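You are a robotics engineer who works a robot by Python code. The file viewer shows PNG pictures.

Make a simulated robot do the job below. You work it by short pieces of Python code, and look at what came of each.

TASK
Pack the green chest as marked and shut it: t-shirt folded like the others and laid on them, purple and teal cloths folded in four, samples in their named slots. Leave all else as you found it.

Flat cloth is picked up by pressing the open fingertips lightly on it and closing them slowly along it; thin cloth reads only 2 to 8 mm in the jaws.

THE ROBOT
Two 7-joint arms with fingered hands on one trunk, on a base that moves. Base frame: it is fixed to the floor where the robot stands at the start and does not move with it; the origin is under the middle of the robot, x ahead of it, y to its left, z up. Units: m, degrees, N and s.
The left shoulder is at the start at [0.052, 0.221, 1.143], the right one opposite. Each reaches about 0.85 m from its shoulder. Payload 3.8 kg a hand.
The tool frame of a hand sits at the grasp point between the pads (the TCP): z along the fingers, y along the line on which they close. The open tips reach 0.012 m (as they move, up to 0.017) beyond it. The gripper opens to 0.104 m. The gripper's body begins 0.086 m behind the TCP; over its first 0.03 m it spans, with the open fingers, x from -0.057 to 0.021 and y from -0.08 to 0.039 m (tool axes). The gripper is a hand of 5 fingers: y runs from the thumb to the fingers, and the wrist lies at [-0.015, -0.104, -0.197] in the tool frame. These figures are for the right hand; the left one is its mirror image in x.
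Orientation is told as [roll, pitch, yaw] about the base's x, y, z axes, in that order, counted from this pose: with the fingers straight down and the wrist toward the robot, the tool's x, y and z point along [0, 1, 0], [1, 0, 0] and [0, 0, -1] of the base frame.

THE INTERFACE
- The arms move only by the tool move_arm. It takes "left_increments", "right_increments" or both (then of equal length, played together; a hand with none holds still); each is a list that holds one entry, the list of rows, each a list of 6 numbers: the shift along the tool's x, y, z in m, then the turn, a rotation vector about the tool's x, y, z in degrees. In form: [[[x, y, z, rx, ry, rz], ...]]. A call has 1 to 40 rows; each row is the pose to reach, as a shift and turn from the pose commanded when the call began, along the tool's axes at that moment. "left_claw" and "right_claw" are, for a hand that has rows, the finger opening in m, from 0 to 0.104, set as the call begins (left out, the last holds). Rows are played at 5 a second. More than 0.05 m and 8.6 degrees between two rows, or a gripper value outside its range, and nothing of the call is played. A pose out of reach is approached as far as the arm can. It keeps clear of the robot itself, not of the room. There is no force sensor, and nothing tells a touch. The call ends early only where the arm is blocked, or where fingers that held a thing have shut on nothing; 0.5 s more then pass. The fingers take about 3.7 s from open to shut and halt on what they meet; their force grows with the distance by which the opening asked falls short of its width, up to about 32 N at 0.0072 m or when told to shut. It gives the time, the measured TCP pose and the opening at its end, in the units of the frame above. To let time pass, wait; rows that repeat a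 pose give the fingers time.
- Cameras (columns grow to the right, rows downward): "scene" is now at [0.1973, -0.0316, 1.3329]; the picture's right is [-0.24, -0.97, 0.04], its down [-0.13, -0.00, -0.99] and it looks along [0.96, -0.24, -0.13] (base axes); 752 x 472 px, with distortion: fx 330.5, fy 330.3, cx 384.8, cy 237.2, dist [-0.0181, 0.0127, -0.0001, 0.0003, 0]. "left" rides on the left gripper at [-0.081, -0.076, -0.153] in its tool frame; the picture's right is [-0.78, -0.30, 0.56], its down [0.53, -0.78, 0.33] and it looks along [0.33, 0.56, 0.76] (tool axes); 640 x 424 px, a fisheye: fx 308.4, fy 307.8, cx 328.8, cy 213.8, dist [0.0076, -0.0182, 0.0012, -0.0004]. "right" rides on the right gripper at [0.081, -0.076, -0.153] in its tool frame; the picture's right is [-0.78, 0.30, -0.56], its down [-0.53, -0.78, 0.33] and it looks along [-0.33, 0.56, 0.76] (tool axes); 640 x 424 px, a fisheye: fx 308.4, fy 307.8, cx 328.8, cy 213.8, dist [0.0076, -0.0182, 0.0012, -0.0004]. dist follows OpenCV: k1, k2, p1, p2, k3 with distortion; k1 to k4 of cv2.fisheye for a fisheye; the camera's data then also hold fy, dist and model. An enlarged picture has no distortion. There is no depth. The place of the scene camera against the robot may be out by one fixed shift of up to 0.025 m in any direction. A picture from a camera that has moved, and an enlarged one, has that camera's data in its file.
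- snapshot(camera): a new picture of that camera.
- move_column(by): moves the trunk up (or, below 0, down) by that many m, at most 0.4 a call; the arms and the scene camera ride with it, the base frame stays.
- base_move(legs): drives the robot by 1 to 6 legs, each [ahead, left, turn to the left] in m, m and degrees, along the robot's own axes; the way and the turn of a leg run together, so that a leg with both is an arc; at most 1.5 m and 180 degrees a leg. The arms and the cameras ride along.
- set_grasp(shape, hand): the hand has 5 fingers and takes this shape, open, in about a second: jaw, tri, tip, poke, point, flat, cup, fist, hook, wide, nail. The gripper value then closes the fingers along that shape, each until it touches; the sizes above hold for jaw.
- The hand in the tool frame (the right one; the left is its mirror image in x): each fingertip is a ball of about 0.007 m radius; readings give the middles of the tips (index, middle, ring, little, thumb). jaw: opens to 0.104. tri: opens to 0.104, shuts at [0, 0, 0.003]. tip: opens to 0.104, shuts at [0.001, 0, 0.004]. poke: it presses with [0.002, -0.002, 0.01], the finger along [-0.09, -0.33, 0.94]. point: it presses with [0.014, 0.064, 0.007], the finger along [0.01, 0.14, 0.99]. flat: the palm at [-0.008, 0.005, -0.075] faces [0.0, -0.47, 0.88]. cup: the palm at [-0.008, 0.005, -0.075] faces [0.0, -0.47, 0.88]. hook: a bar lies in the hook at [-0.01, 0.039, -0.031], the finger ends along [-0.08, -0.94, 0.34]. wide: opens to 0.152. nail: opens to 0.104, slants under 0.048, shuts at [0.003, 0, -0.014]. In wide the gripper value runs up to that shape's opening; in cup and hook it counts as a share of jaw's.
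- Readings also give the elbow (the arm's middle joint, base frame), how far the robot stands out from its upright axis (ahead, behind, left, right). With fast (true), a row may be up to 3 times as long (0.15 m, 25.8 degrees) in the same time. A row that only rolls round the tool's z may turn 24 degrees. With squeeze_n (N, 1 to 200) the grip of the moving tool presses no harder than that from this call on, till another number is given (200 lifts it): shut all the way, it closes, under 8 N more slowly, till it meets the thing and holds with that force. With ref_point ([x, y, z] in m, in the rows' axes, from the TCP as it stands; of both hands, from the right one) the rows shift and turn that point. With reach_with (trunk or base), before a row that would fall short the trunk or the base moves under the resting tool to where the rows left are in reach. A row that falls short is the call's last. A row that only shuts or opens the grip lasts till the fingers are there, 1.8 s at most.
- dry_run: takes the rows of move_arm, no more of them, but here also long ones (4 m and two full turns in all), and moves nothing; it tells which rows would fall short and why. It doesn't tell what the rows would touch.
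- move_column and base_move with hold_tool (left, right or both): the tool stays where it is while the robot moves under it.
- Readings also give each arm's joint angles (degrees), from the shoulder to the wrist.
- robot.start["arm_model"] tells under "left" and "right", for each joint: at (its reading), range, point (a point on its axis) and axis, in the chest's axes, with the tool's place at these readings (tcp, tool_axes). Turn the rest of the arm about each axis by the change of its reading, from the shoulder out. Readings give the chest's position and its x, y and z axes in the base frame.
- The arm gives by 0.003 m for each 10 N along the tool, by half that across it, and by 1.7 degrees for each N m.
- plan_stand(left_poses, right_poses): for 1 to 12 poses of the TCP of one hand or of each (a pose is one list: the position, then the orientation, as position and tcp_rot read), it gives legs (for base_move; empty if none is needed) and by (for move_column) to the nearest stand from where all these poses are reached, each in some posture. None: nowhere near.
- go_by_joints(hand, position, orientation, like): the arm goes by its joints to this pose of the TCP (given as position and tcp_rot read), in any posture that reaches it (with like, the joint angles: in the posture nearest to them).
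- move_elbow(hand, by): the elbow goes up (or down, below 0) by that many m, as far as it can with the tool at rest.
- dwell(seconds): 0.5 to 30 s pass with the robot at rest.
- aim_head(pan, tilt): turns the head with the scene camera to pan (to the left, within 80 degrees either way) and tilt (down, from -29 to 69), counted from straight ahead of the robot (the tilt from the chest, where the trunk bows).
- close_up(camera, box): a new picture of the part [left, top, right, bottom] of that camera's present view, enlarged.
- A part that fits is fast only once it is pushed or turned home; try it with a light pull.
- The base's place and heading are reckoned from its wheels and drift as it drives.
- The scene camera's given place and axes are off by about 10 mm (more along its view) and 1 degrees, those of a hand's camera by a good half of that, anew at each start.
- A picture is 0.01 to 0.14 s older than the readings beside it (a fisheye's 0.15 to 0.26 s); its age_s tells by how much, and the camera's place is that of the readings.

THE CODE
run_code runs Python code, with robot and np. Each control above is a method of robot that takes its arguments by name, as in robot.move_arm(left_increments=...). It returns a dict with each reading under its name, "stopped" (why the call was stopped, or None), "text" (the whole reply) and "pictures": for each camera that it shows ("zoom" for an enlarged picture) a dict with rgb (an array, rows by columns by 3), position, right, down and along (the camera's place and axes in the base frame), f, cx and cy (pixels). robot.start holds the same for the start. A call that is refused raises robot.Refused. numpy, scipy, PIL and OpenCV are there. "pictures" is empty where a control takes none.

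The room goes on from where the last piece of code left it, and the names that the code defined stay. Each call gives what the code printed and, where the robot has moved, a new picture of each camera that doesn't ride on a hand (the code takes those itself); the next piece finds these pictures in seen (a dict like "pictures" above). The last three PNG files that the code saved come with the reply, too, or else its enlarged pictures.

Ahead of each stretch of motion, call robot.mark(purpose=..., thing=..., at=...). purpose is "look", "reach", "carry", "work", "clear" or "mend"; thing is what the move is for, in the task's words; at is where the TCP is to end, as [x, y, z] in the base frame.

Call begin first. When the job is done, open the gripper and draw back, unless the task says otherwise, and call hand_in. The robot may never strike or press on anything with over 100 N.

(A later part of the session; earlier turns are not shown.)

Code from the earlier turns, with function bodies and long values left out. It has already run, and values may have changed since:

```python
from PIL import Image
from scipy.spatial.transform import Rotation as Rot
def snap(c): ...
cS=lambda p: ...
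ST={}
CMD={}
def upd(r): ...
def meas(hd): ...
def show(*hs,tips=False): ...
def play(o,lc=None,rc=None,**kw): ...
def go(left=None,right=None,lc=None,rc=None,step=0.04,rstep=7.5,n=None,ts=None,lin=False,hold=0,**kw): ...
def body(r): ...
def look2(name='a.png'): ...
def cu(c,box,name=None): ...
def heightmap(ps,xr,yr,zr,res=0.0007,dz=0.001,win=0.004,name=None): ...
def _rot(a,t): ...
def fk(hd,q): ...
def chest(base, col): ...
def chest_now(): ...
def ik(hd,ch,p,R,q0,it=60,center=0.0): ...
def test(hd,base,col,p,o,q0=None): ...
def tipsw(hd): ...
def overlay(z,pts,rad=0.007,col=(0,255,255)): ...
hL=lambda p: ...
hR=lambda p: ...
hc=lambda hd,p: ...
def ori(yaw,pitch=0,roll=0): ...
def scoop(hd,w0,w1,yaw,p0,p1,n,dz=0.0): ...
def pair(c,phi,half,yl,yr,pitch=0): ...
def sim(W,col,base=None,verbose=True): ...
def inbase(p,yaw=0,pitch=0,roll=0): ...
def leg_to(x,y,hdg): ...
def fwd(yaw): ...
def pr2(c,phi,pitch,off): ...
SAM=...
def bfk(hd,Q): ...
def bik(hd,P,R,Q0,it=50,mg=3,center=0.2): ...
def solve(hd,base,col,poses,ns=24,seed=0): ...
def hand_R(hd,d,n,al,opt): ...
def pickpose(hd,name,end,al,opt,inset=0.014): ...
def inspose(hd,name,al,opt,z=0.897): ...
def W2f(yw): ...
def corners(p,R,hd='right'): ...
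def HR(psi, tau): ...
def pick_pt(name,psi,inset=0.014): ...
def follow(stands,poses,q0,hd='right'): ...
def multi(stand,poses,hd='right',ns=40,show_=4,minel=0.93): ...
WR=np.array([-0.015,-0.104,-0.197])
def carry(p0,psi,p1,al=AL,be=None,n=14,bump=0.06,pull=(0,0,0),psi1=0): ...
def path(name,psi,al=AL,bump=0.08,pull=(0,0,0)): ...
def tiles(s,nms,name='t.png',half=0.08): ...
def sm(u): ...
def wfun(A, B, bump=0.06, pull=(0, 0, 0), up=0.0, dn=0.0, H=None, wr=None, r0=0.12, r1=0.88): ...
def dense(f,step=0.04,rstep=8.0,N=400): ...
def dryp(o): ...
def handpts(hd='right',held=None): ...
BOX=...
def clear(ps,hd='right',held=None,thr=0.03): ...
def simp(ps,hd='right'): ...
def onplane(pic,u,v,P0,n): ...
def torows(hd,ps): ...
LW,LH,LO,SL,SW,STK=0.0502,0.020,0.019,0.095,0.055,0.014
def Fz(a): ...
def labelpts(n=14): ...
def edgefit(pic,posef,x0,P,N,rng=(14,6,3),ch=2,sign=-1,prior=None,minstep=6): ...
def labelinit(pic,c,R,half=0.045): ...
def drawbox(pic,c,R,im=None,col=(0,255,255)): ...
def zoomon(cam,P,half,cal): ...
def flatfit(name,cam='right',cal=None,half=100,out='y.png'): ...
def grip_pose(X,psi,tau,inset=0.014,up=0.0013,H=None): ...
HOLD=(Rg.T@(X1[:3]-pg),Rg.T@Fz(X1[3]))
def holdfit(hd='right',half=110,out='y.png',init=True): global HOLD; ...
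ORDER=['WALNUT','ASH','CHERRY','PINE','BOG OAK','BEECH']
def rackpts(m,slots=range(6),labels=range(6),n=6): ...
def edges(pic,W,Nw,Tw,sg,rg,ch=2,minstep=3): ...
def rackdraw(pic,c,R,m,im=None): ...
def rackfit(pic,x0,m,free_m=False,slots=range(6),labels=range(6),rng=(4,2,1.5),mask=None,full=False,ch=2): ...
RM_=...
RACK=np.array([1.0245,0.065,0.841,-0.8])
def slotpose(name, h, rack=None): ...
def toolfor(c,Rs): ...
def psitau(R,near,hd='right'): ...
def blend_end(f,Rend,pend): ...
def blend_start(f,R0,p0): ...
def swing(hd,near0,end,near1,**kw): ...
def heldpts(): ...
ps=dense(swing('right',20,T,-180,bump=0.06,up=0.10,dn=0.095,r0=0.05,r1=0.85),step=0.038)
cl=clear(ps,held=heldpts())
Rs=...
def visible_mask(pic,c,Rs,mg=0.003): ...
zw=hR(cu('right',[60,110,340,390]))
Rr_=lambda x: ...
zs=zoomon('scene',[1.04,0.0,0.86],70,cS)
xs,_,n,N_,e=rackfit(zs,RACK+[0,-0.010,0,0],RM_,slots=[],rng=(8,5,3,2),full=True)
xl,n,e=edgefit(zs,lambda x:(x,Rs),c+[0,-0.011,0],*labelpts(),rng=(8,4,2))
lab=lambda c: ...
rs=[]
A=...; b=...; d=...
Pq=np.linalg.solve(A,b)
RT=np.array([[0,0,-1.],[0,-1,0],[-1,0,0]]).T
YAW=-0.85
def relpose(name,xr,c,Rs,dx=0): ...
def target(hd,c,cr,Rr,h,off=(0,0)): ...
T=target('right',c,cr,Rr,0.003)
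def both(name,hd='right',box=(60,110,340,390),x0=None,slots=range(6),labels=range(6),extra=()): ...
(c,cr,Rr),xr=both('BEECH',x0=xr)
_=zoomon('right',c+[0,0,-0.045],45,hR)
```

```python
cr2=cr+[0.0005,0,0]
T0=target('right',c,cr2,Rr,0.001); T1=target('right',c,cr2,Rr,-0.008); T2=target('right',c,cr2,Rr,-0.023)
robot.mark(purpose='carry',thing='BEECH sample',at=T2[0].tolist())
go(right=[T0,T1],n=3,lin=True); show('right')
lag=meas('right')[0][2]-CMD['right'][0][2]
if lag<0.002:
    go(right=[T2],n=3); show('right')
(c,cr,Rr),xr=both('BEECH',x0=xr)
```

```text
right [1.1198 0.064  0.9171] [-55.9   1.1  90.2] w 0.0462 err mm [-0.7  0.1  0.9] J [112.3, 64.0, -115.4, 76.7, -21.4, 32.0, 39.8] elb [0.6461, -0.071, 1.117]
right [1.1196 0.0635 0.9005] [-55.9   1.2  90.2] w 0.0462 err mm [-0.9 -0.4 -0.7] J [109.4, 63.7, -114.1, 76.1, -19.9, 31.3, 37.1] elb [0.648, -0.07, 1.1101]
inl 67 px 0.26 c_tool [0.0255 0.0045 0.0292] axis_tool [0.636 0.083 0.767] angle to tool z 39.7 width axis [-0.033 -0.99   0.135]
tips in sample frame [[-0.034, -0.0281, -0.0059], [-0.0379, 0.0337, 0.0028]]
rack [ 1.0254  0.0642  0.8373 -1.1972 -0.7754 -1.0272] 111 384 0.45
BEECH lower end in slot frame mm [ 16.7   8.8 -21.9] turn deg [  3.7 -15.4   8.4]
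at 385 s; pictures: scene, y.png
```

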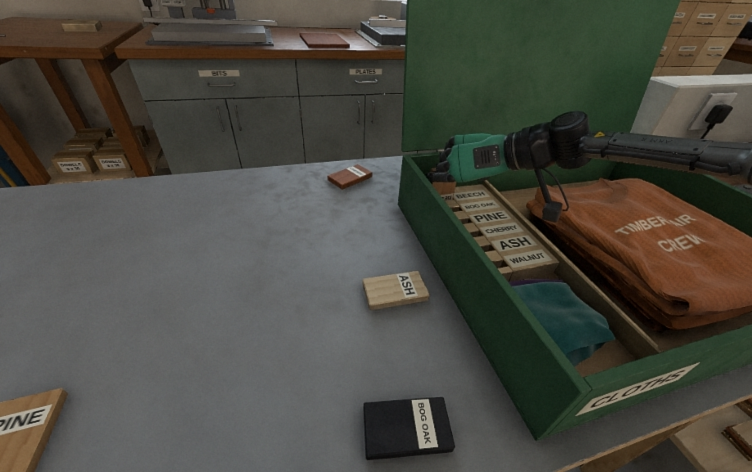

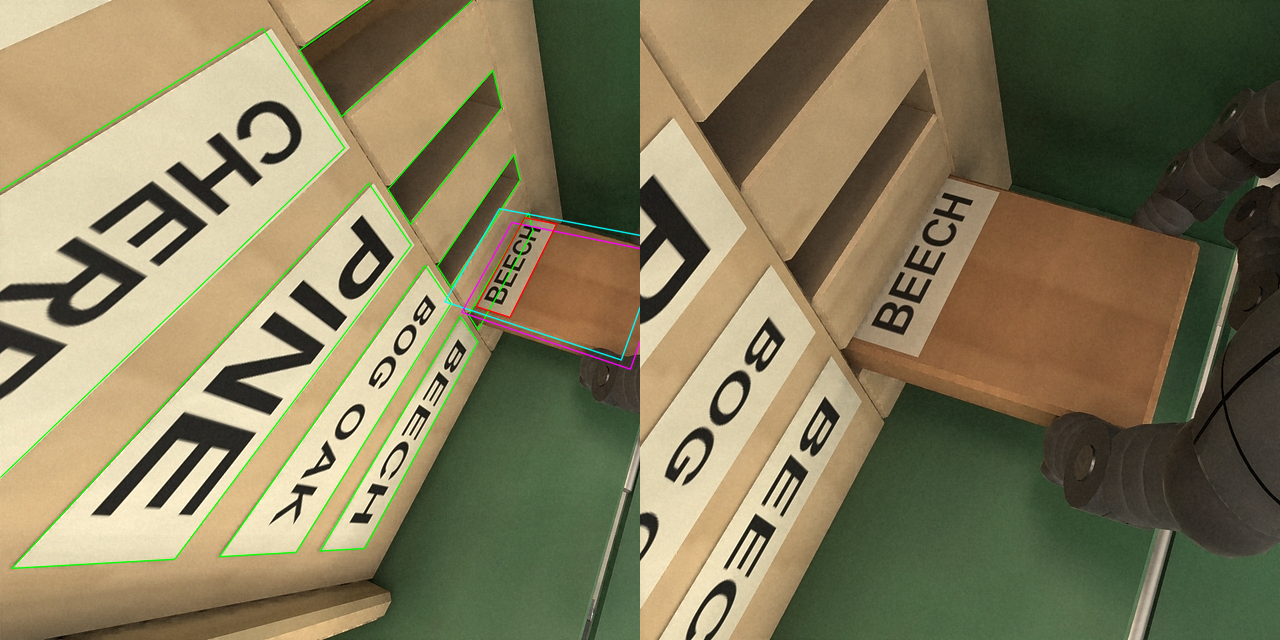

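```python
p,R=CMD['right']; go(right=[(p+[0,0,-0.0045],R)],n=2); show('right')
SAMIN={}
def addin(name):
    x=RACK[0]+(ORDER.index(name)-2.5)*0.04; BOX[name]=([x-0.007,0.037,0.8],[x+0.007,0.093,0.911])
X=np.array([*SAM['BOG OAK'][:2],0.809,SAM['BOG OAK'][2]]); G=grip_pose(X,X[3],-35); Hv=(G[0]+[0,0,0.035],G[1])
ps=dense(swing('right',-180,Hv,X[3],bump=0.03,up=0.085,dn=0.07,r0=0.13,r1=0.9),step=0.04); print(len(ps),clear(ps[4:])); simp(ps); print(dryp({'right':ps}))
for p,R in ps[::2]: print(np.round(p,3),np.round(p+R@WR,3))
```

```text
right [1.1202 0.0633 0.8977] [-56.    1.1  90.2] w 0.0462 err mm [-0.3 -0.6  1. ] J [108.6, 63.6, -113.7, 75.7, -19.5, 31.3, 36.5] elb [0.6481, -0.0691, 1.1079]
21 {'lwall': (0.02, 2, 1)}
emax 0 at 0 qend [109, 18, -115, 97, -48, 101, 96] elbow min z 1.09 end [0.78 0.12 1.13]
(21, ['every row is in reach'])
[1.12  0.064 0.91 ] [ 0.965 -0.038  1.035]
[1.11  0.079 0.966] [ 0.963 -0.028  1.095]
[1.062 0.139 0.961] [0.954 0.017 1.113]
[1.006 0.193 0.946] [0.945 0.065 1.119]
[0.943 0.238 0.933] [0.934 0.118 1.121]
[0.879 0.271 0.922] [0.923 0.176 1.12 ]
[0.824 0.289 0.915] [0.912 0.235 1.113]
[0.783 0.297 0.911] [0.9   0.293 1.101]
[0.759 0.299 0.912] [0.889 0.352 1.086]
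[0.753 0.302 0.891] [0.88  0.404 1.044]
[0.753 0.302 0.848] [0.88  0.404 1.001]
at 386 s; pictures: scene
```

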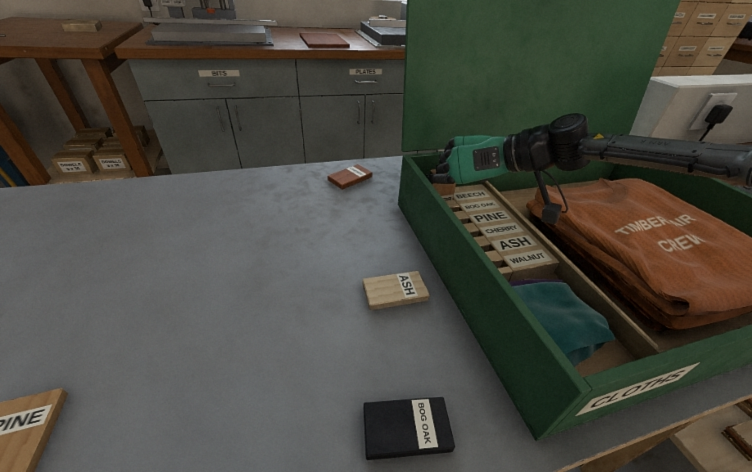

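```python
robot.mark(purpose='clear',thing='BEECH sample',at=[1.12,0.064,0.96])
go(right=[CMD['right']],rc=0.063,n=1); show('right')
a=cu('right',[200,160,440,400])['rgb']; Image.fromarray(a).save('a.png')
if ST['right_width']>0.058:
    robot.mark(purpose='reach',thing='BOG OAK sample',at=G[0].tolist())
    play({'right':ps}); addin('BEECH'); show('right')
    X=flatfit('BOG OAK',half=110)
    zs=zoomon('scene',[1.06,0.03,0.86],60,cS); Image.fromarray(zs['rgb']).save('z.png')
```

```text
right [1.12   0.0636 0.8972] [-55.9   1.1  90.2] w 0.0639 err mm [-0.5 -0.3  0.5] J [108.6, 63.5, -113.7, 75.7, -19.5, 31.3, 36.5] elb [0.6481, -0.0691, 1.1079]
right [0.7516 0.3021 0.8487] [ 35.   -0.1 168.4] w 0.0639 err mm [-1.1 -0.1  0.5] J [118.3, 12.9, -125.1, 96.6, -39.8, 94.6, 89.1] elb [0.7751, 0.139, 1.1679]
BOG OAK [   0.743     0.2801    0.8062 -102.0252] inliers 84 of 84, med px 0.23
at 392 s; pictures: scene, a.png, y.png, z.png
```

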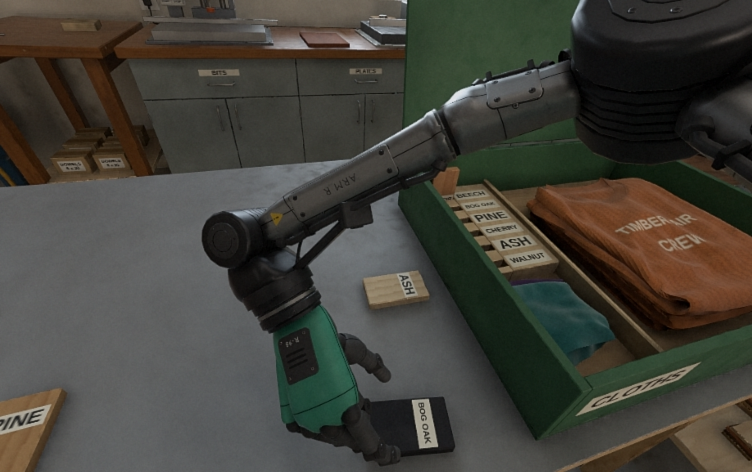

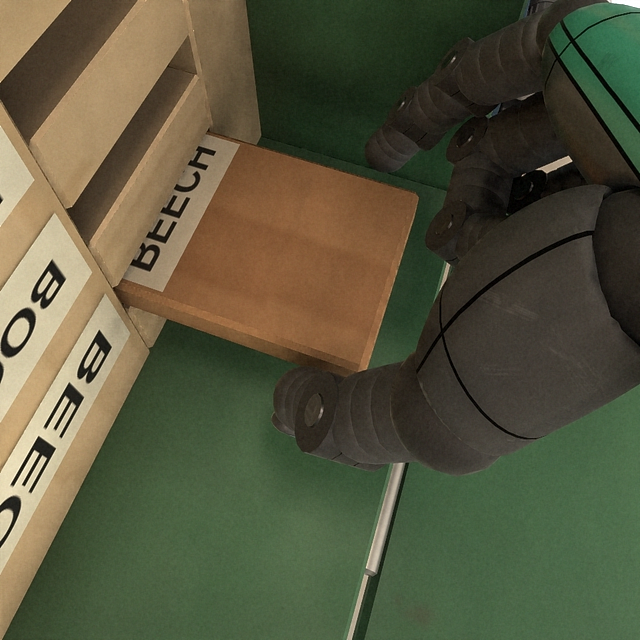

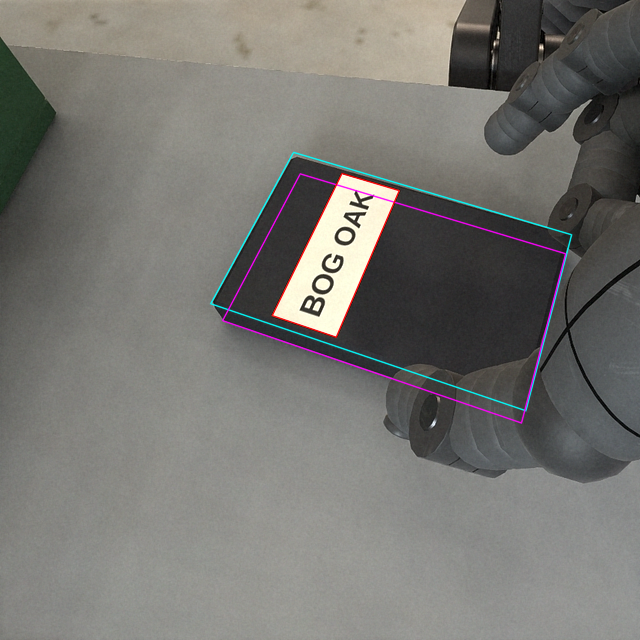

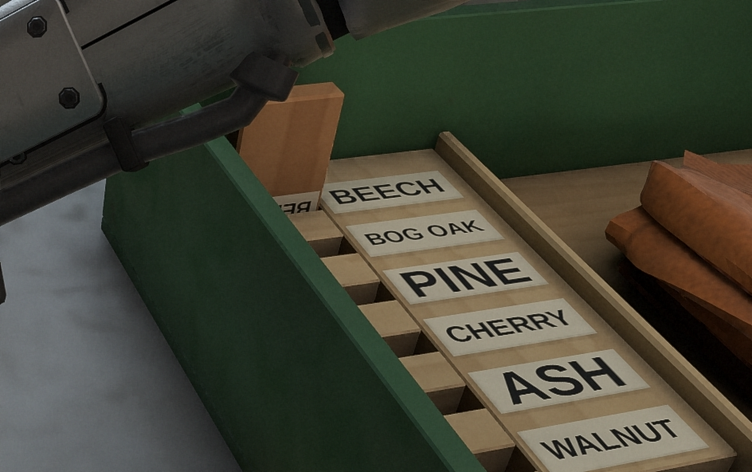

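```python
def pick(name,X,psi,tau,hd='right',up=0.003,w=0.076):
    global HOLD
    H=HR if hd=='right' else HL; g=grip_pose(X,psi,tau,up=up,H=H); SAM[name]=(X[0],X[1],X[3]); cal=hR if hd=='right' else hL; ck='rc' if hd=='right' else 'lc'
    robot.mark(purpose='reach',thing=name+' sample',at=g[0].tolist())
    go(**{hd:[(g[0]+[0,0,0.016],g[1]),g],ck:w},n=5,ts=[0.65,1]); show(hd)
    go(**{hd:[g],ck:0.0},n=1,squeeze_n=18); show(hd)
    p,R=meas(hd); HOLD=(R.T@(np.array(X[:3])+[0,0,0.002]-p),R.T@Fz(X[3])); holdfit(hd); return g
g=pick('BOG OAK',X,X[3],-35)
T=toolfor(*slotpose('BOG OAK',0.012)); print(np.round(T[0],4),psitau(T[1],-180))
ps=dense(swing('right',X[3],T,-180,bump=0.05,up=0.10,dn=0.10,r0=0.08,r1=0.85),step=0.04); cl=clear(ps[2:],held=heldpts()); print(len(ps),cl); simp(ps); d=dryp({'right':ps}); print(d)
```

```text
right [0.7499 0.3145 0.8131] [ 34.9   0.  168.3] w 0.0761 err mm [-0.5 -0.4  0.9] J [108.6, 12.7, -120.4, 92.8, -47.1, 95.6, 92.6] elb [0.7831, 0.141, 1.1221]
right [0.7498 0.3148 0.8131] [ 34.9  -0.1 167.8] w 0.0462 err mm [-0.6 -0.1  0.9] J [108.7, 12.8, -120.5, 92.7, -46.8, 95.5, 92.7] elb [0.7831, 0.141, 1.1221]
inl 84 px 0.01 c_tool [ 0.0259 -0.      0.0252] axis_tool [ 0.817 -0.004  0.577] angle to tool z 54.8 width axis [ 0.009 -1.    -0.018]
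tips in sample frame [[-0.0341, -0.0283, 0.0034], [-0.0327, 0.0343, 0.0019]]
[1.0788 0.064  0.9362] (np.float64(-179.93414827070683), np.float64(54.76958022068003))
22 {'lwall': (0.007, 13, 11), 'BEECH': (0.026, 19, 13), 'rack': (0.012, 19, 10)}
emax 0 at 22 qend [84, 74, -75, 88, -49, 38, 60] elbow min z 1.08 end [ 0.6  -0.09  1.08]
(22, ['every row is in reach'])
at 396 s; pictures: scene, y.png
```

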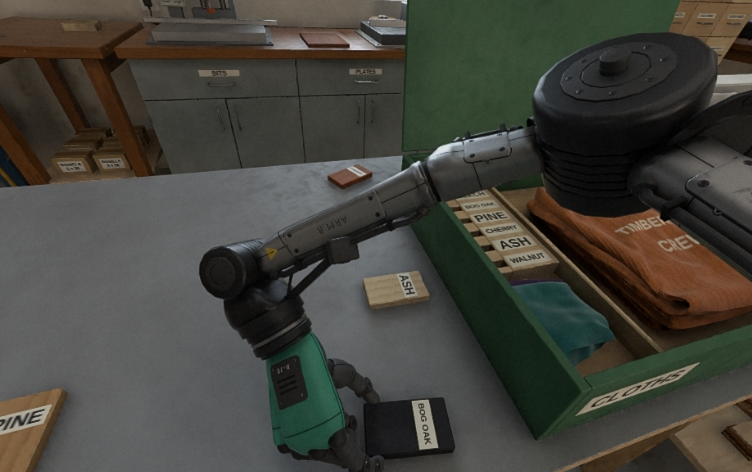

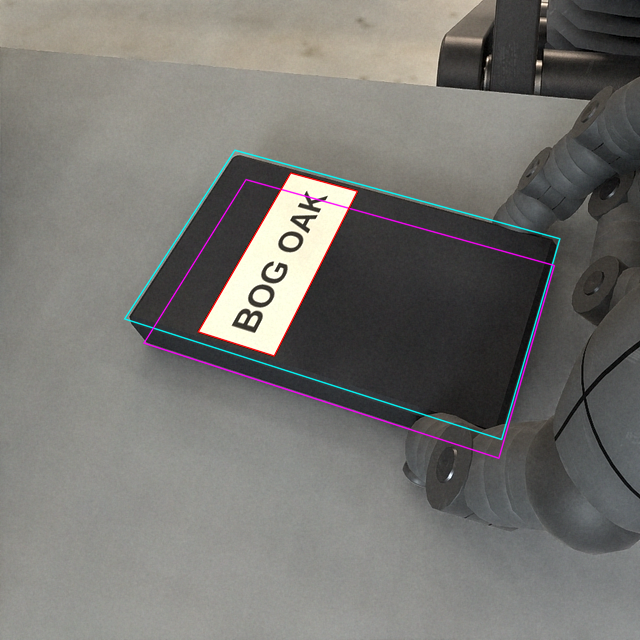

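```python
XRB=np.array([1.0262,0.065,0.8392,-1.37,-1.3,-0.6])
def slotpose2(name,h,xr):
    Rk=Rr_(xr); return xr[:3]+Rk@[(ORDER.index(name)-2.5)*0.04,0,h+SL/2],Rk@RT
def inserted(): return [slotpose2(k,-0.026,XRB) for k in ORDER if k in BOX]
T=toolfor(*slotpose2('BOG OAK',0.012,XRB)); print(np.round(T[0],4))
ps=dense(swing('right',X[3],T,-180,bump=0.07,up=0.10,dn=0.105,r0=0.08,r1=0.85),step=0.04); cl=clear(ps[2:-2],held=heldpts()); print(len(ps),cl); d=dryp({'right':ps}); print(d)
if 'every row' in d[1][0] and min(v[0] for v in cl.values())>0.012:
    robot.mark(purpose='carry',thing='BOG OAK sample',at=T[0].tolist())
    play({'right':ps}); show('right')
    (c,cr,Rr),xr=both('BOG OAK',x0=XRB,extra=inserted())
```

```text
[1.0796 0.0657 0.935 ]
22 {'lwall': (0.02, 13, 11), 'BEECH': (0.024, 17, 13)}
(22, ['every row is in reach'])
right [1.0783 0.065  0.9353] [-55.3   0.8  89.9] w 0.046 err mm [-1.3 -0.7  0.3] J [106.0, 74.0, -101.8, 89.0, -40.3, 32.7, 55.2] elb [0.6022, -0.0929, 1.1021]
inl 84 px 0.02 c_tool [ 0.0273 -0.0003  0.0261] axis_tool [ 0.816 -0.013  0.578] angle to tool z 54.7 width axis [-0.002 -1.    -0.02 ]
tips in sample frame [[-0.036, -0.0282, 0.0032], [-0.0351, 0.0344, 0.0025]]
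rack [ 1.0251  0.063   0.8386 -1.2691 -1.0848 -0.8644] 162 384 0.51
BOG OAK lower end in slot frame mm [-0.1  1.  11.1] turn deg [-0.5  0.2  0.3]
at 401 s; pictures: scene, y.png
```

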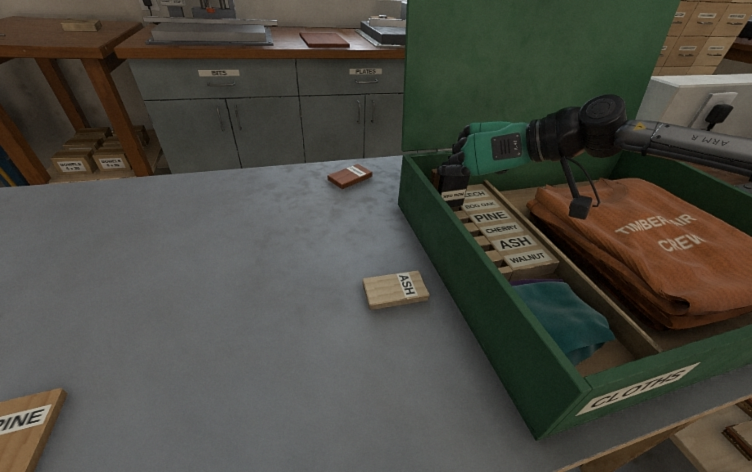

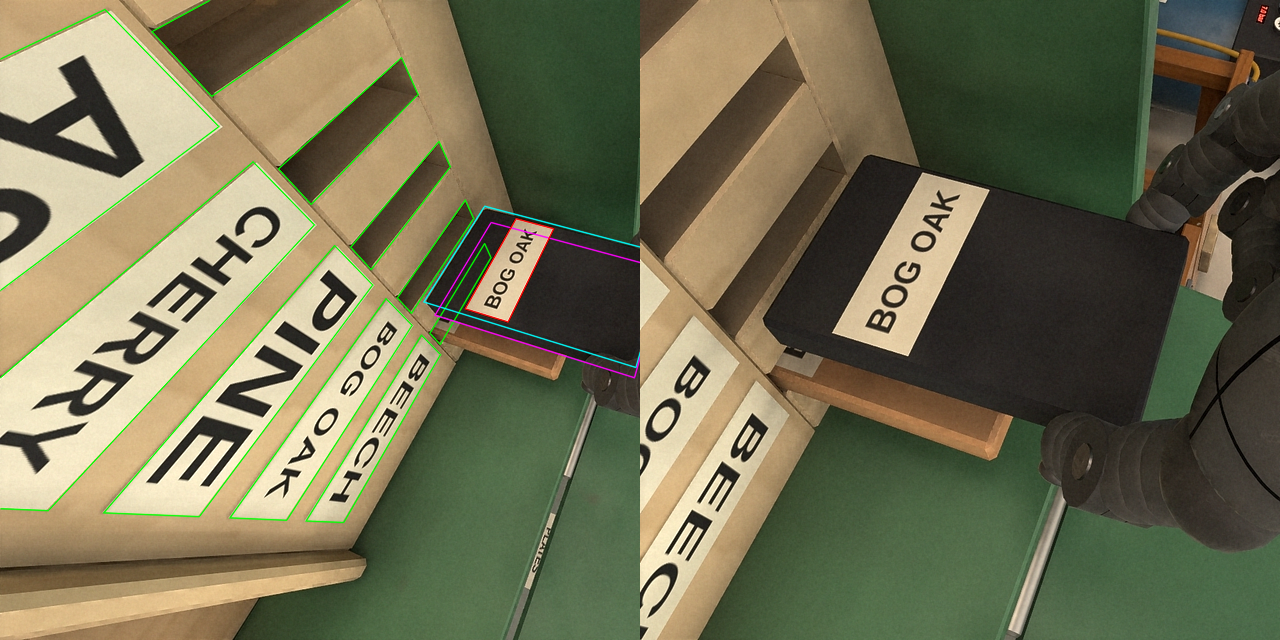

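```python
def insert(name,c,cr,Rr,hd='right',dx=0.0005):
    cr2=cr+[dx,0,0]; T0,T1,T2=[target(hd,c,cr2,Rr,h) for h in(0.002,-0.009,-0.027)]
    robot.mark(purpose='carry',thing=name+' sample',at=T2[0].tolist()); l0=meas(hd)[0][2]-CMD[hd][0][2]
    go(**{hd:[T0,T1]},n=4,lin=True); show(hd)
    if meas(hd)[0][2]-CMD[hd][0][2]-l0<0.002: go(**{hd:[T2]},n=3); show(hd)
    else: print('RESISTANCE')
    cu(hd,[200,160,440,400],'a.png')
insert('BOG OAK',c,cr,Rr)
X=np.array([*SAM['PINE'][:2],0.809,SAM['PINE'][2]])
for psi,tau in((-180,40),(0,-35)):
    G=grip_pose(X,psi,tau); Hv=(G[0]+[0,0,0.035],G[1])
    ps=dense(swing('right',-180,Hv,psi,bump=0.03,up=0.085,dn=0.06,r0=0.12,r1=0.92),step=0.045); print(len(ps),clear(ps[3:])); simp(ps+[G]); print(dryp({'right':ps+[G]}))
    print('wrist',np.round(G[0]+G[1]@WR,3),'cam',np.round(G[0]+G[1]@[0.087,-0.086,-0.166],3))
show('left')
```

```text
right [1.0782 0.0638 0.9151] [-55.3   0.8  89.4] w 0.046 err mm [-0.7 -0.3  0.2] J [103.0, 73.8, -101.5, 88.7, -38.4, 30.7, 52.4] elb [0.6027, -0.0931, 1.0971]
right [1.0779 0.0642 0.8979] [-55.5   0.3  89.4] w 0.046 err mm [-1.   0.1  1. ] J [99.5, 73.4, -100.2, 87.9, -35.0, 29.4, 47.9] elb [0.605, -0.0921, 1.0909]
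20 {}
emax 20 at 21 qend [60, -3, -80, 100, -161, 68, 169] elbow min z 0.91 end [0.72 0.23 0.91]
(21, ['right hand would fall short: row 20, 21 (row 20: joint 5, 7 at its end (1 is at the shoulder); short by 0.016 m and 1.0 degrees; another posture of the arm reaches the last pose; with reach_with the robot looks for a place from which the rows are in reach)'])
wrist [0.694 0.553 0.974] cam [0.636 0.571 0.884]
31 {}
emax 90 at 30 qend [82, -20, -96, 82, -134, 112, 14] elbow min z 1.01 end [0.74 0.31 1.01]
(32, ['right hand would fall short: row 26, 27, 28, 29, 30, 31, 32 (row 26: joint 2, 6 at its end (1 is at the shoulder); short by 0.028 m and 7.0 degrees; no clear posture reaches the last pose from here; it does with the base 0.0 m ahead and 0.2 to the left; it does with the tool turned by [25.0, 0.0, 17.0] degrees about the base axes; with reach_with the robot looks for a place from which the rows are in reach)'])
wrist [0.684 0.761 0.966] cam [0.785 0.743 0.999]
left [0.779  0.8988 1.0009] [ 0.  -8.   8.2] w 0.0357 err mm [-1.  -1.2  0.9] J [70.3, 138.1, -60.2, 128.1, 109.9, -37.3, 3.9] elb [0.3261, 0.835, 1.2151]
at 403 s; pictures: scene, a.png
```

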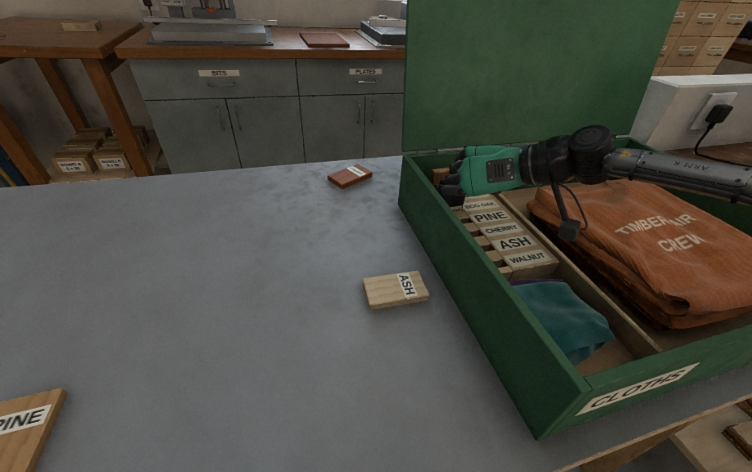

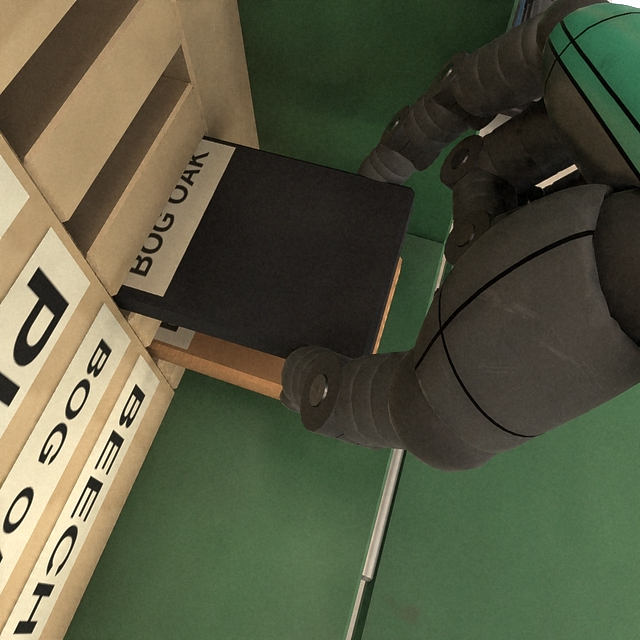

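```python
def cyc(name,psi,tau,psi1,n=14):
    X=np.array([*SAM[name][:2],0.809,SAM[name][2]]); G=grip_pose(X,psi,tau); t1=55 if tau<0 else -48
    p1=np.array([RACK[0]+(ORDER.index(name)-2.5)*0.04-0.006,0.064,0.897])
    f=wfun((p1,psi1,t1),(G[0],psi,tau),bump=0.05,up=0.135,dn=0.10,r0=0.12,r1=0.92)
    return [f(t) for t in np.r_[0,0.06,np.linspace(0.14,0.9,n),1]]
stands=[(bx,by,h,c) for bx in(0.38,0.435) for by in(0.4,0.46,0.52,0.58,0.64) for h in(-10,0,10,20,30) for c in(0.98,1.05,1.11,1.18)]
qB=np.array(ST['right_joint angles']); qA=np.array([108,40,-118,95,-135,75,-20.])
cases=[('PINE',0,-35,-180),('PINE',-180,40,0),('PINE',180,40,0),('CHERRY',117.2,42,0),('ASH',-93.1,-35,-180),('ASH',86.9,42,0),('WALNUT',111,-35,-180),('WALNUT',-249,-35,-180),('WALNUT',-69,42,0)]
RES={k:follow(stands,cyc(*k),qB if k[3] else qA) for k in cases}
sc=[]
for i,s_ in enumerate(stands):
    f=[RES[k][0][i].max()+max(0,0.97-RES[k][2][i,:,2].min()) for k in cases]; ok={k[0] for k,v in zip(cases,f) if v<0.002}
    sc.append((len(ok),s_,' '.join(f'{v*1000:3.0f}' for v in f)))
print(cases)
for t in sorted(sc,key=lambda t:-t[0])[:30]: print(t)
for k in cases: print(k,[stands[i] for i in range(len(stands)) if RES[k][0][i].max()<0.002 and RES[k][2][i,:,2].min()>0.97][:30])
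```

```text
[('PINE', 0, -35, -180), ('PINE', -180, 40, 0), ('PINE', 180, 40, 0), ('CHERRY', 117.2, 42, 0), ('ASH', -93.1, -35, -180), ('ASH', 86.9, 42, 0), ('WALNUT', 111, -35, -180), ('WALNUT', -249, -35, -180), ('WALNUT', -69, 42, 0)]
(3, (0.38, 0.4, 30, 1.11), '  0 110   0   0   0   0 195 182 206')
(3, (0.38, 0.46, 10, 1.11), ' 20  43   0  49   7   0   0 246  58')
(3, (0.38, 0.52, -10, 1.11), ' 46   0   0 141  31   0   0 277 115')
(3, (0.38, 0.58, -10, 1.11), ' 13   0   0 130  31   0   1   8  69')
(3, (0.38, 0.64, -10, 1.18), '280   0   5 169  67   0   0 147  46')
(3, (0.38, 0.64, 0, 1.11), ' 26  98   0 107  53   0 159  54   0')
(3, (0.435, 0.4, 10, 1.05), ' 63  75   0   0   0  15  73 278 352')
(3, (0.435, 0.4, 20, 1.11), ' 29 137   0   0   0  24  66 248 288')
(3, (0.435, 0.52, -10, 1.11), ' 52   0   0  63   8   0   0 265  93')
(3, (0.435, 0.64, -10, 1.05), '  0 182   5 128  14   0 161  52   0')
(2, (0.38, 0.4, -10, 0.98), '141  54   0 121  51   0 243 205 245')
(2, (0.38, 0.4, -10, 1.05), '170 116   0 138  46   0 292 409 235')
(2, (0.38, 0.4, -10, 1.11), '234  78   0 156  51   0 209 337 221')
(2, (0.38, 0.4, -10, 1.18), '170   0   0 175  87   0 184 259 218')
(2, (0.38, 0.4, 0, 0.98), ' 92  91   0  48  39   0 128 123 175')
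(2, (0.38, 0.4, 0, 1.05), ' 90  75   0  58  30   0 128 403 150')
(2, (0.38, 0.4, 0, 1.11), ' 87   0   0 115  27   0 130 325 156')
(2, (0.38, 0.4, 0, 1.18), '141   0   0 143  58   0 135 239 154')
(2, (0.38, 0.4, 10, 0.98), ' 53 136   0  22  33   1  85 116 386')
(2, (0.38, 0.4, 10, 1.05), ' 53  59   0  26  18   0   5 395  84')
(2, (0.38, 0.4, 10, 1.11), ' 53   5   0  49  11   0  17 316 100')
(2, (0.38, 0.4, 10, 1.18), ' 61  21   0 102  25   0  49 347 116')
(2, (0.38, 0.4, 20, 1.11), ' 20 122   0  19   0   0  22 242 269')
(2, (0.38, 0.4, 20, 1.18), ' 31  33   0  62   0   5  11 292 315')
(2, (0.38, 0.4, 30, 1.05), '  0 103   0   0  31  11 254 322 211')
(2, (0.38, 0.4, 30, 1.18), '  0 185   1  28   0   0  35 235 258')
(2, (0.38, 0.46, -10, 0.98), ' 92  64   0  71  45   0 195 140 193')
(2, (0.38, 0.46, -10, 1.05), ' 87  23   0 135  38   0 119  97 176')
(2, (0.38, 0.46, -10, 1.11), ' 81   0   0 139  38   0 123 302 156')
(2, (0.38, 0.46, -10, 1.18), ' 81   0   0 164  78   0 119 214 174')
('PINE', 0, -35, -180) [(0.38, 0.4, 30, 1.05), (0.38, 0.4, 30, 1.11), (0.38, 0.4, 30, 1.18), (0.38, 0.46, 20, 0.98), (0.38, 0.46, 20, 1.05), (0.38, 0.46, 20, 1.11), (0.38, 0.46, 20, 1.18), (0.38, 0.46, 30, 1.18), (0.38, 0.52, 10, 0.98), (0.38, 0.52, 10, 1.05), (0.38, 0.52, 10, 1.11), (0.38, 0.52, 10, 1.18), (0.38, 0.52, 20, 1.05), (0.38, 0.52, 20, 1.11), (0.38, 0.52, 20, 1.18), (0.38, 0.58, 0, 1.05), (0.38, 0.58, 0, 1.11), (0.38, 0.58, 10, 1.05), (0.38, 0.58, 10, 1.11), (0.38, 0.58, 10, 1.18), (0.38, 0.58, 20, 1.18), (0.38, 0.64, 0, 1.05), (0.435, 0.46, 20, 0.98), (0.435, 0.52, 10, 0.98), (0.435, 0.52, 10, 1.18), (0.435, 0.58, 0, 0.98), (0.435, 0.58, 0, 1.05), (0.435, 0.58, 0, 1.11), (0.435, 0.58, 0, 1.18), (0.435, 0.58, 10, 1.18)]
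('PINE', -180, 40, 0) [(0.38, 0.4, -10, 1.18), (0.38, 0.4, 0, 1.11), (0.38, 0.4, 0, 1.18), (0.38, 0.46, -10, 1.11), (0.38, 0.46, -10, 1.18), (0.38, 0.46, 0, 1.11), (0.38, 0.52, -10, 1.11), (0.38, 0.58, -10, 1.11), (0.38, 0.64, -10, 1.18), (0.435, 0.4, -10, 1.11), (0.435, 0.4, 0, 1.11), (0.435, 0.4, 0, 1.18), (0.435, 0.46, -10, 1.05), (0.435, 0.46, -10, 1.11), (0.435, 0.46, -10, 1.18), (0.435, 0.46, 0, 1.11), (0.435, 0.52, -10, 1.11), (0.435, 0.58, -10, 1.11)]
('PINE', 180, 40, 0) [(0.38, 0.4, -10, 0.98), (0.38, 0.4, -10, 1.05), (0.38, 0.4, -10, 1.11), (0.38, 0.4, -10, 1.18), (0.38, 0.4, 0, 0.98), (0.38, 0.4, 0, 1.05), (0.38, 0.4, 0, 1.11), (0.38, 0.4, 0, 1.18), (0.38, 0.4, 10, 0.98), (0.38, 0.4, 10, 1.05), (0.38, 0.4, 10, 1.11), (0.38, 0.4, 10, 1.18), (0.38, 0.4, 20, 1.05), (0.38, 0.4, 20, 1.11), (0.38, 0.4, 20, 1.18), (0.38, 0.4, 30, 1.05), (0.38, 0.4, 30, 1.11), (0.38, 0.4, 30, 1.18), (0.38, 0.46, -10, 0.98), (0.38, 0.46, -10, 1.05), (0.38, 0.46, -10, 1.11), (0.38, 0.46, -10, 1.18), (0.38, 0.46, 0, 0.98), (0.38, 0.46, 0, 1.05), (0.38, 0.46, 0, 1.11), (0.38, 0.46, 10, 0.98), (0.38, 0.46, 10, 1.05), (0.38, 0.46, 10, 1.11), (0.38, 0.46, 20, 0.98), (0.38, 0.46, 20, 1.05)]
('CHERRY', 117.2, 42, 0) [(0.38, 0.4, 30, 1.05), (0.38, 0.4, 30, 1.11), (0.435, 0.4, 10, 1.05), (0.435, 0.4, 20, 1.11), (0.435, 0.46, 10, 1.05), (0.435, 0.46, 20, 1.05), (0.435, 0.46, 20, 1.11), (0.435, 0.46, 30, 1.05), (0.435, 0.46, 30, 1.11), (0.435, 0.52, 20, 1.05), (0.435, 0.52, 20, 1.11), (0.435, 0.52, 30, 1.11)]
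('ASH', -93.1, -35, -180) [(0.38, 0.4, 20, 1.11), (0.38, 0.4, 20, 1.18), (0.38, 0.4, 30, 1.11), (0.38, 0.4, 30, 1.18), (0.38, 0.46, 20, 1.18), (0.38, 0.46, 30, 1.05), (0.38, 0.46, 30, 1.11), (0.38, 0.46, 30, 1.18), (0.38, 0.52, 20, 1.05), (0.38, 0.52, 20, 1.18), (0.38, 0.52, 30, 0.98), (0.38, 0.52, 30, 1.05), (0.38, 0.52, 30, 1.11), (0.38, 0.52, 30, 1.18), (0.38, 0.58, 20, 1.05), (0.38, 0.58, 20, 1.11), (0.38, 0.58, 20, 1.18), (0.38, 0.58, 30, 0.98), (0.38, 0.58, 30, 1.05), (0.38, 0.58, 30, 1.11), (0.38, 0.64, 20, 1.05), (0.38, 0.64, 20, 1.11), (0.38, 0.64, 20, 1.18), (0.38, 0.64, 30, 1.05), (0.38, 0.64, 30, 1.11), (0.435, 0.4, 10, 1.05), (0.435, 0.4, 10, 1.11), (0.435, 0.4, 10, 1.18), (0.435, 0.4, 20, 1.05), (0.435, 0.4, 20, 1.11)]
('ASH', 86.9, 42, 0) [(0.38, 0.4, -10, 0.98), (0.38, 0.4, -10, 1.05), (0.38, 0.4, -10, 1.11), (0.38, 0.4, -10, 1.18), (0.38, 0.4, 0, 0.98), (0.38, 0.4, 0, 1.05), (0.38, 0.4, 0, 1.11), (0.38, 0.4, 0, 1.18), (0.38, 0.4, 10, 1.05), (0.38, 0.4, 10, 1.11), (0.38, 0.4, 10, 1.18), (0.38, 0.4, 20, 1.11), (0.38, 0.4, 30, 1.11), (0.38, 0.4, 30, 1.18), (0.38, 0.46, -10, 0.98), (0.38, 0.46, -10, 1.05), (0.38, 0.46, -10, 1.11), (0.38, 0.46, -10, 1.18), (0.38, 0.46, 0, 0.98), (0.38, 0.46, 0, 1.05), (0.38, 0.46, 0, 1.11), (0.38, 0.46, 0, 1.18), (0.38, 0.46, 10, 1.05), (0.38, 0.46, 10, 1.11), (0.38, 0.46, 10, 1.18), (0.38, 0.46, 20, 0.98), (0.38, 0.46, 20, 1.05), (0.38, 0.46, 20, 1.11), (0.38, 0.46, 20, 1.18), (0.38, 0.46, 30, 1.05)]
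('WALNUT', 111, -35, -180) [(0.38, 0.46, 10, 1.11), (0.38, 0.46, 10, 1.18), (0.38, 0.52, -10, 1.11), (0.38, 0.52, 0, 1.18), (0.38, 0.58, -10, 1.11), (0.38, 0.58, -10, 1.18), (0.38, 0.64, -10, 1.18), (0.435, 0.52, -10, 1.11), (0.435, 0.52, -10, 1.18), (0.435, 0.58, -10, 1.18)]
('WALNUT', -249, -35, -180) []
('WALNUT', -69, 42, 0) [(0.38, 0.64, 0, 1.11), (0.435, 0.64, -10, 1.05)]
at 403 s; pictures: none, as the robot has not moved
```

```python
b=ST['robot x, y, heading']
for tau in(40,36):
  for bump in (0.03,0.08):
    G=grip_pose(X,-180,tau); Hv=(G[0]+[0,0,0.035],G[1])
    ps=dense(swing('right',-180,Hv,-180,bump=bump,up=0.085,dn=0.06,r0=0.12,r1=0.92),step=0.045); print(tau,bump,dryp({'right':ps+[G]}))
G=grip_pose(X,-180,40); ps=dense(swing('right',-180,(G[0]+[0,0,0.035],G[1]),-180,bump=0.03,up=0.085,dn=0.06,r0=0.12,r1=0.92),step=0.045)+[G]
sts=[(b[0],b[1],b[2],c_) for c_ in(1.11,1.15,1.19,1.23)]
E,Qs,EL=follow(sts,[CMD['right']]+ps,qB)
for s_,e_,q_,el in zip(sts,E,Qs,EL): print(s_,round(e_.max()*1000),np.round(q_[-1]),el[-1].round(2))
stands=[(bx,by,h,c_) for bx in(0.40,0.42) for by in(0.42,0.45,0.48,0.51) for h in(15,20,25,30) for c_ in(1.03,1.06,1.09,1.11)]
cases=[('PINE',0,-35,-180),('CHERRY',117.2,42,0),('ASH',86.9,42,0),('WALNUT',111,-35,-180)]
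RES={k:follow(stands,cyc(*k),qB if k[3] else qA) for k in cases}
sc=[]
for i,s_ in enumerate(stands):
    f=[RES[k][0][i].max()+max(0,0.97-RES[k][2][i,:,2].min()) for k in cases]; ok={k[0] for k,v in zip(cases,f) if v<0.002}
    sc.append((len(ok),s_,' '.join(f'{v*1000:3.0f}' for v in f)))
for t in sorted(sc,key=lambda t:-t[0])[:14]: print(t)
```

```text
40 0.03 (21, ['right hand would fall short: row 20, 21 (row 20: joint 5, 7 at its end (1 is at the shoulder); short by 0.016 m and 1.0 degrees; another posture of the arm reaches the last pose; with reach_with the robot looks for a place from which the rows are in reach)'])
40 0.08 (21, ['right hand would fall short: row 20, 21 (row 20: joint 5, 7 at its end (1 is at the shoulder); short by 0.016 m and 1.0 degrees; another posture of the arm reaches the last pose; with reach_with the robot looks for a place from which the rows are in reach)'])
36 0.03 (21, ['every row is in reach'])
36 0.08 (21, ['every row is in reach'])
(0.4261, 0.4005, 0.7, 1.11) 20 [  60.   -3.  -80.   99. -161.   68.  169.] [0.72 0.23 0.92]
(0.4261, 0.4005, 0.7, 1.15) 22 [  57.   -2.  -83.   94. -161.   60.  169.] [0.7  0.22 0.95]
(0.4261, 0.4005, 0.7, 1.19) 25 [  53.   -2.  -85.   87. -161.   53.  169.] [0.68 0.22 0.99]
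(0.4261, 0.4005, 0.7, 1.23) 27 [  50.   -3.  -88.   79. -161.   46.  169.] [0.67 0.23 1.03]
(3, (0.42, 0.48, 15, 1.09), '  0   2   0 195')
(2, (0.4, 0.42, 20, 1.09), ' 11   1   1  39')
(2, (0.4, 0.42, 25, 1.03), '  0   0  19 292')
(2, (0.4, 0.42, 25, 1.06), '  1   0  12 207')
(2, (0.4, 0.42, 25, 1.11), '  2   0   2 199')
(2, (0.4, 0.45, 20, 1.06), '  0  13   0 176')
(2, (0.4, 0.45, 20, 1.09), '  0   2   3 190')
(2, (0.4, 0.45, 20, 1.11), '  0  13   0 202')
(2, (0.4, 0.45, 25, 1.03), '  0   1   9 151')
(2, (0.4, 0.45, 25, 1.09), '  8   0   0 181')
(2, (0.4, 0.45, 25, 1.11), '  8   0   0 181')
(2, (0.4, 0.45, 30, 1.11), ' 20   0   1 260')
(2, (0.4, 0.48, 15, 1.03), '  0  19   2 161')
(2, (0.4, 0.48, 15, 1.06), '  0  45   1 201')
at 403 s; pictures: scene
```

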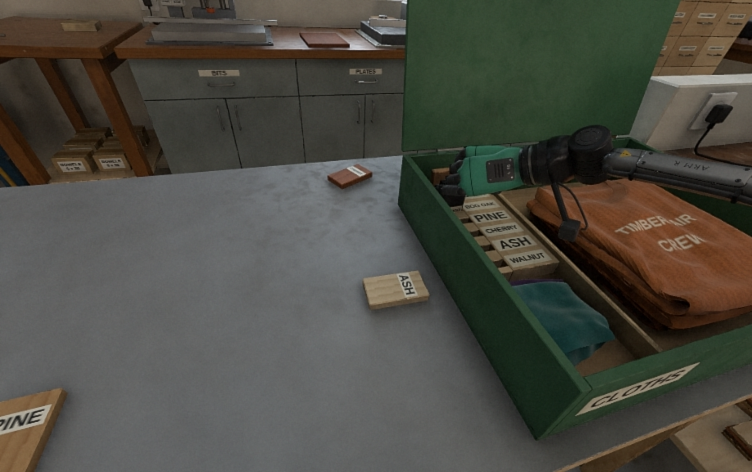

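```python
robot.mark(purpose='clear',thing='BOG OAK sample',at=[1.07,0.066,1.0])
go(right=[CMD['right']],rc=0.063,n=1); print(ST['right_width'])
p,R=CMD['right']; go(right=[(p+[0,0,0.04],R),(p+[-0.015,0.004,0.11],HR(-172,46))]); addin('BOG OAK')
robot.mark(purpose='reach',thing='PINE sample',at=[0.81,0.657,0.813])
r=robot.base_move(legs=[leg_to(0.415,0.48,17)]); body(r)
r=robot.move_column(by=-0.03); body(r)
upd(robot.aim_head(pan=-20,tilt=26)); show('left','right')
s=cS(snap('scene')); tiles(s,['PINE','ASH','CHERRY'])
```

```text
0.0635
base [0.402, 0.4793, 16.1] chest [0.4296, 0.4836, 1.1064] bow 11.3 travel [-0.182, 0.275] out [0.65, 0.38, 0.56, 0.54]
base [0.4019, 0.4792, 16.0] chest [0.4413, 0.486, 1.0742] bow 13.8 travel [-0.152, 0.305] out [0.65, 0.38, 0.56, 0.55]
left [0.6067 1.052  0.9704] [ 0.  -7.8 24.1] w 0.0357 err mm [ 1.   0.1 -1. ] J [79.2, 138.5, -62.5, 129.1, 108.3, -41.8, 3.4] elb [0.1882, 0.8639, 1.1609]
right [1.1078 0.3305 0.9771] [-45.7  -0.1 113.9] w 0.0637 err mm [ 1.4  1.1 -1.6] J [88.0, 70.0, -59.4, 83.1, -57.9, 63.9, 72.7] elb [0.7329, 0.0641, 1.0462]
at 410 s; pictures: scene, t.png
```

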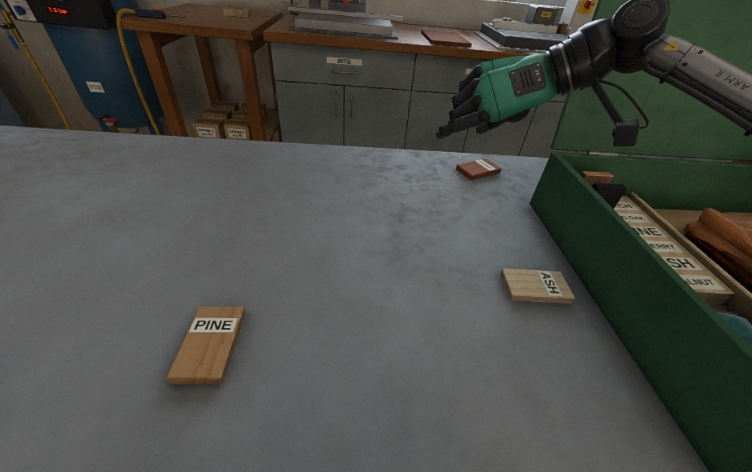

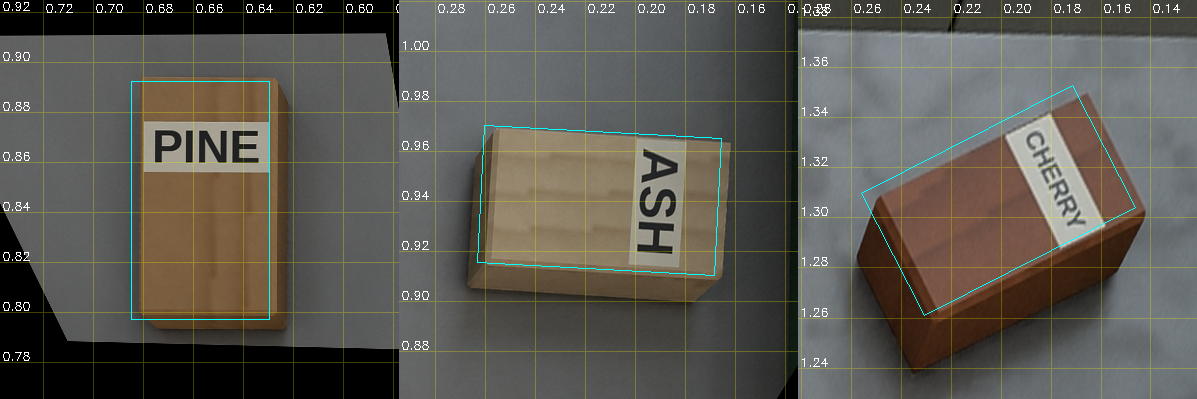

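```python
for k in('PINE','ASH','CHERRY','WALNUT'): SAM[k]=(SAM[k][0],SAM[k][1]-0.004+0.009,SAM[k][2])
XRB=np.array([1.0255,0.060,0.8388,-1.5,-1.2,-0.7]); RACK=np.array([1.0255,0.060,0.839,-1.1])
for k in('lwall','BEECH','BOG OAK'): BOX[k]=([BOX[k][0][0],BOX[k][0][1]-0.004,BOX[k][0][2]],[BOX[k][1][0],BOX[k][1][1]-0.002,BOX[k][1][2]])
X=np.array([*SAM['PINE'][:2],0.809,SAM['PINE'][2]]); G=grip_pose(X,0,-35); Hv=(G[0]+[0,0,0.035],G[1])
ps=dense(swing('right',-160,Hv,0,bump=0.02,up=0.0,dn=0.05,r0=0.0,r1=0.92),step=0.045); print(len(ps),clear(ps)); simp(ps+[G]); print(dryp({'right':ps+[G]}))
b=ST['robot x, y, heading']; E,Qs,EL=follow([(*b,ST['chest position'][2])],[CMD['right']]+ps+[G],np.array(ST['right_joint angles'])); print(np.round(EL[0,::3],2)); print(np.round(Qs[0,::3]))
```

```text
26 {}
emax 0 at 26 qend [117, -20, -117, 81, -85, 109, 33] elbow min z 1.05 end [0.75 0.48 1.11]
(27, ['every row is in reach'])
[[0.73 0.07 1.05]
 [0.73 0.06 1.05]
 [0.74 0.07 1.05]
 [0.76 0.1  1.05]
 [0.79 0.14 1.07]
 [0.82 0.2  1.11]
 [0.81 0.29 1.16]
 [0.78 0.39 1.2 ]
 [0.74 0.47 1.19]
 [0.75 0.48 1.11]]
[[  89.   70.  -60.   82.  -58.   64.   72.]
 [  88.   71.  -61.   93.  -55.   70.   74.]
 [  90.   69.  -64.  105.  -52.   81.   77.]
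 [  95.   62.  -70.  114.  -50.   91.   79.]
 [ 103.   52.  -81.  118.  -48.   99.   78.]
 [ 114.   39.  -94.  117.  -48.  104.   71.]
 [ 126.   20. -106.  111.  -50.  107.   59.]
 [ 134.    0. -113.  101.  -57.  107.   43.]
 [ 133.  -18. -115.   85.  -71.  108.   29.]
 [ 117.  -20. -117.   81.  -85.  109.   33.]]
at 410 s; pictures: scene
```

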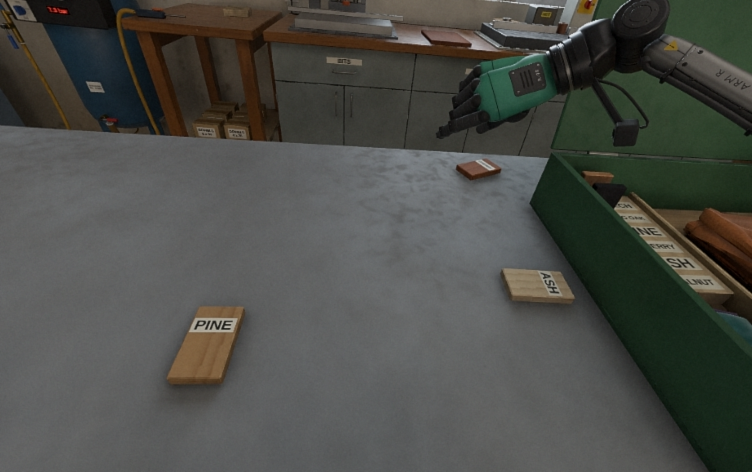

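```python
robot.mark(purpose='reach',thing='PINE sample',at=G[0].tolist())
play({'right':ps},rc=0.076); show('right')
X=flatfit('PINE',half=110)
```

```text
right [0.8103 0.6635 0.8469] [ 35.2   0.1 -90. ] w 0.0759 err mm [ 0.9  1.1 -1.3] J [117.0, -17.7, -110.7, 82.0, -87.4, 115.1, 32.0] elb [0.7641, 0.4689, 1.1151]
PINE [ 0.842   0.6626  0.8056 -0.3606] inliers 84 of 84, med px 0.24
at 415 s; pictures: scene, y.png
```

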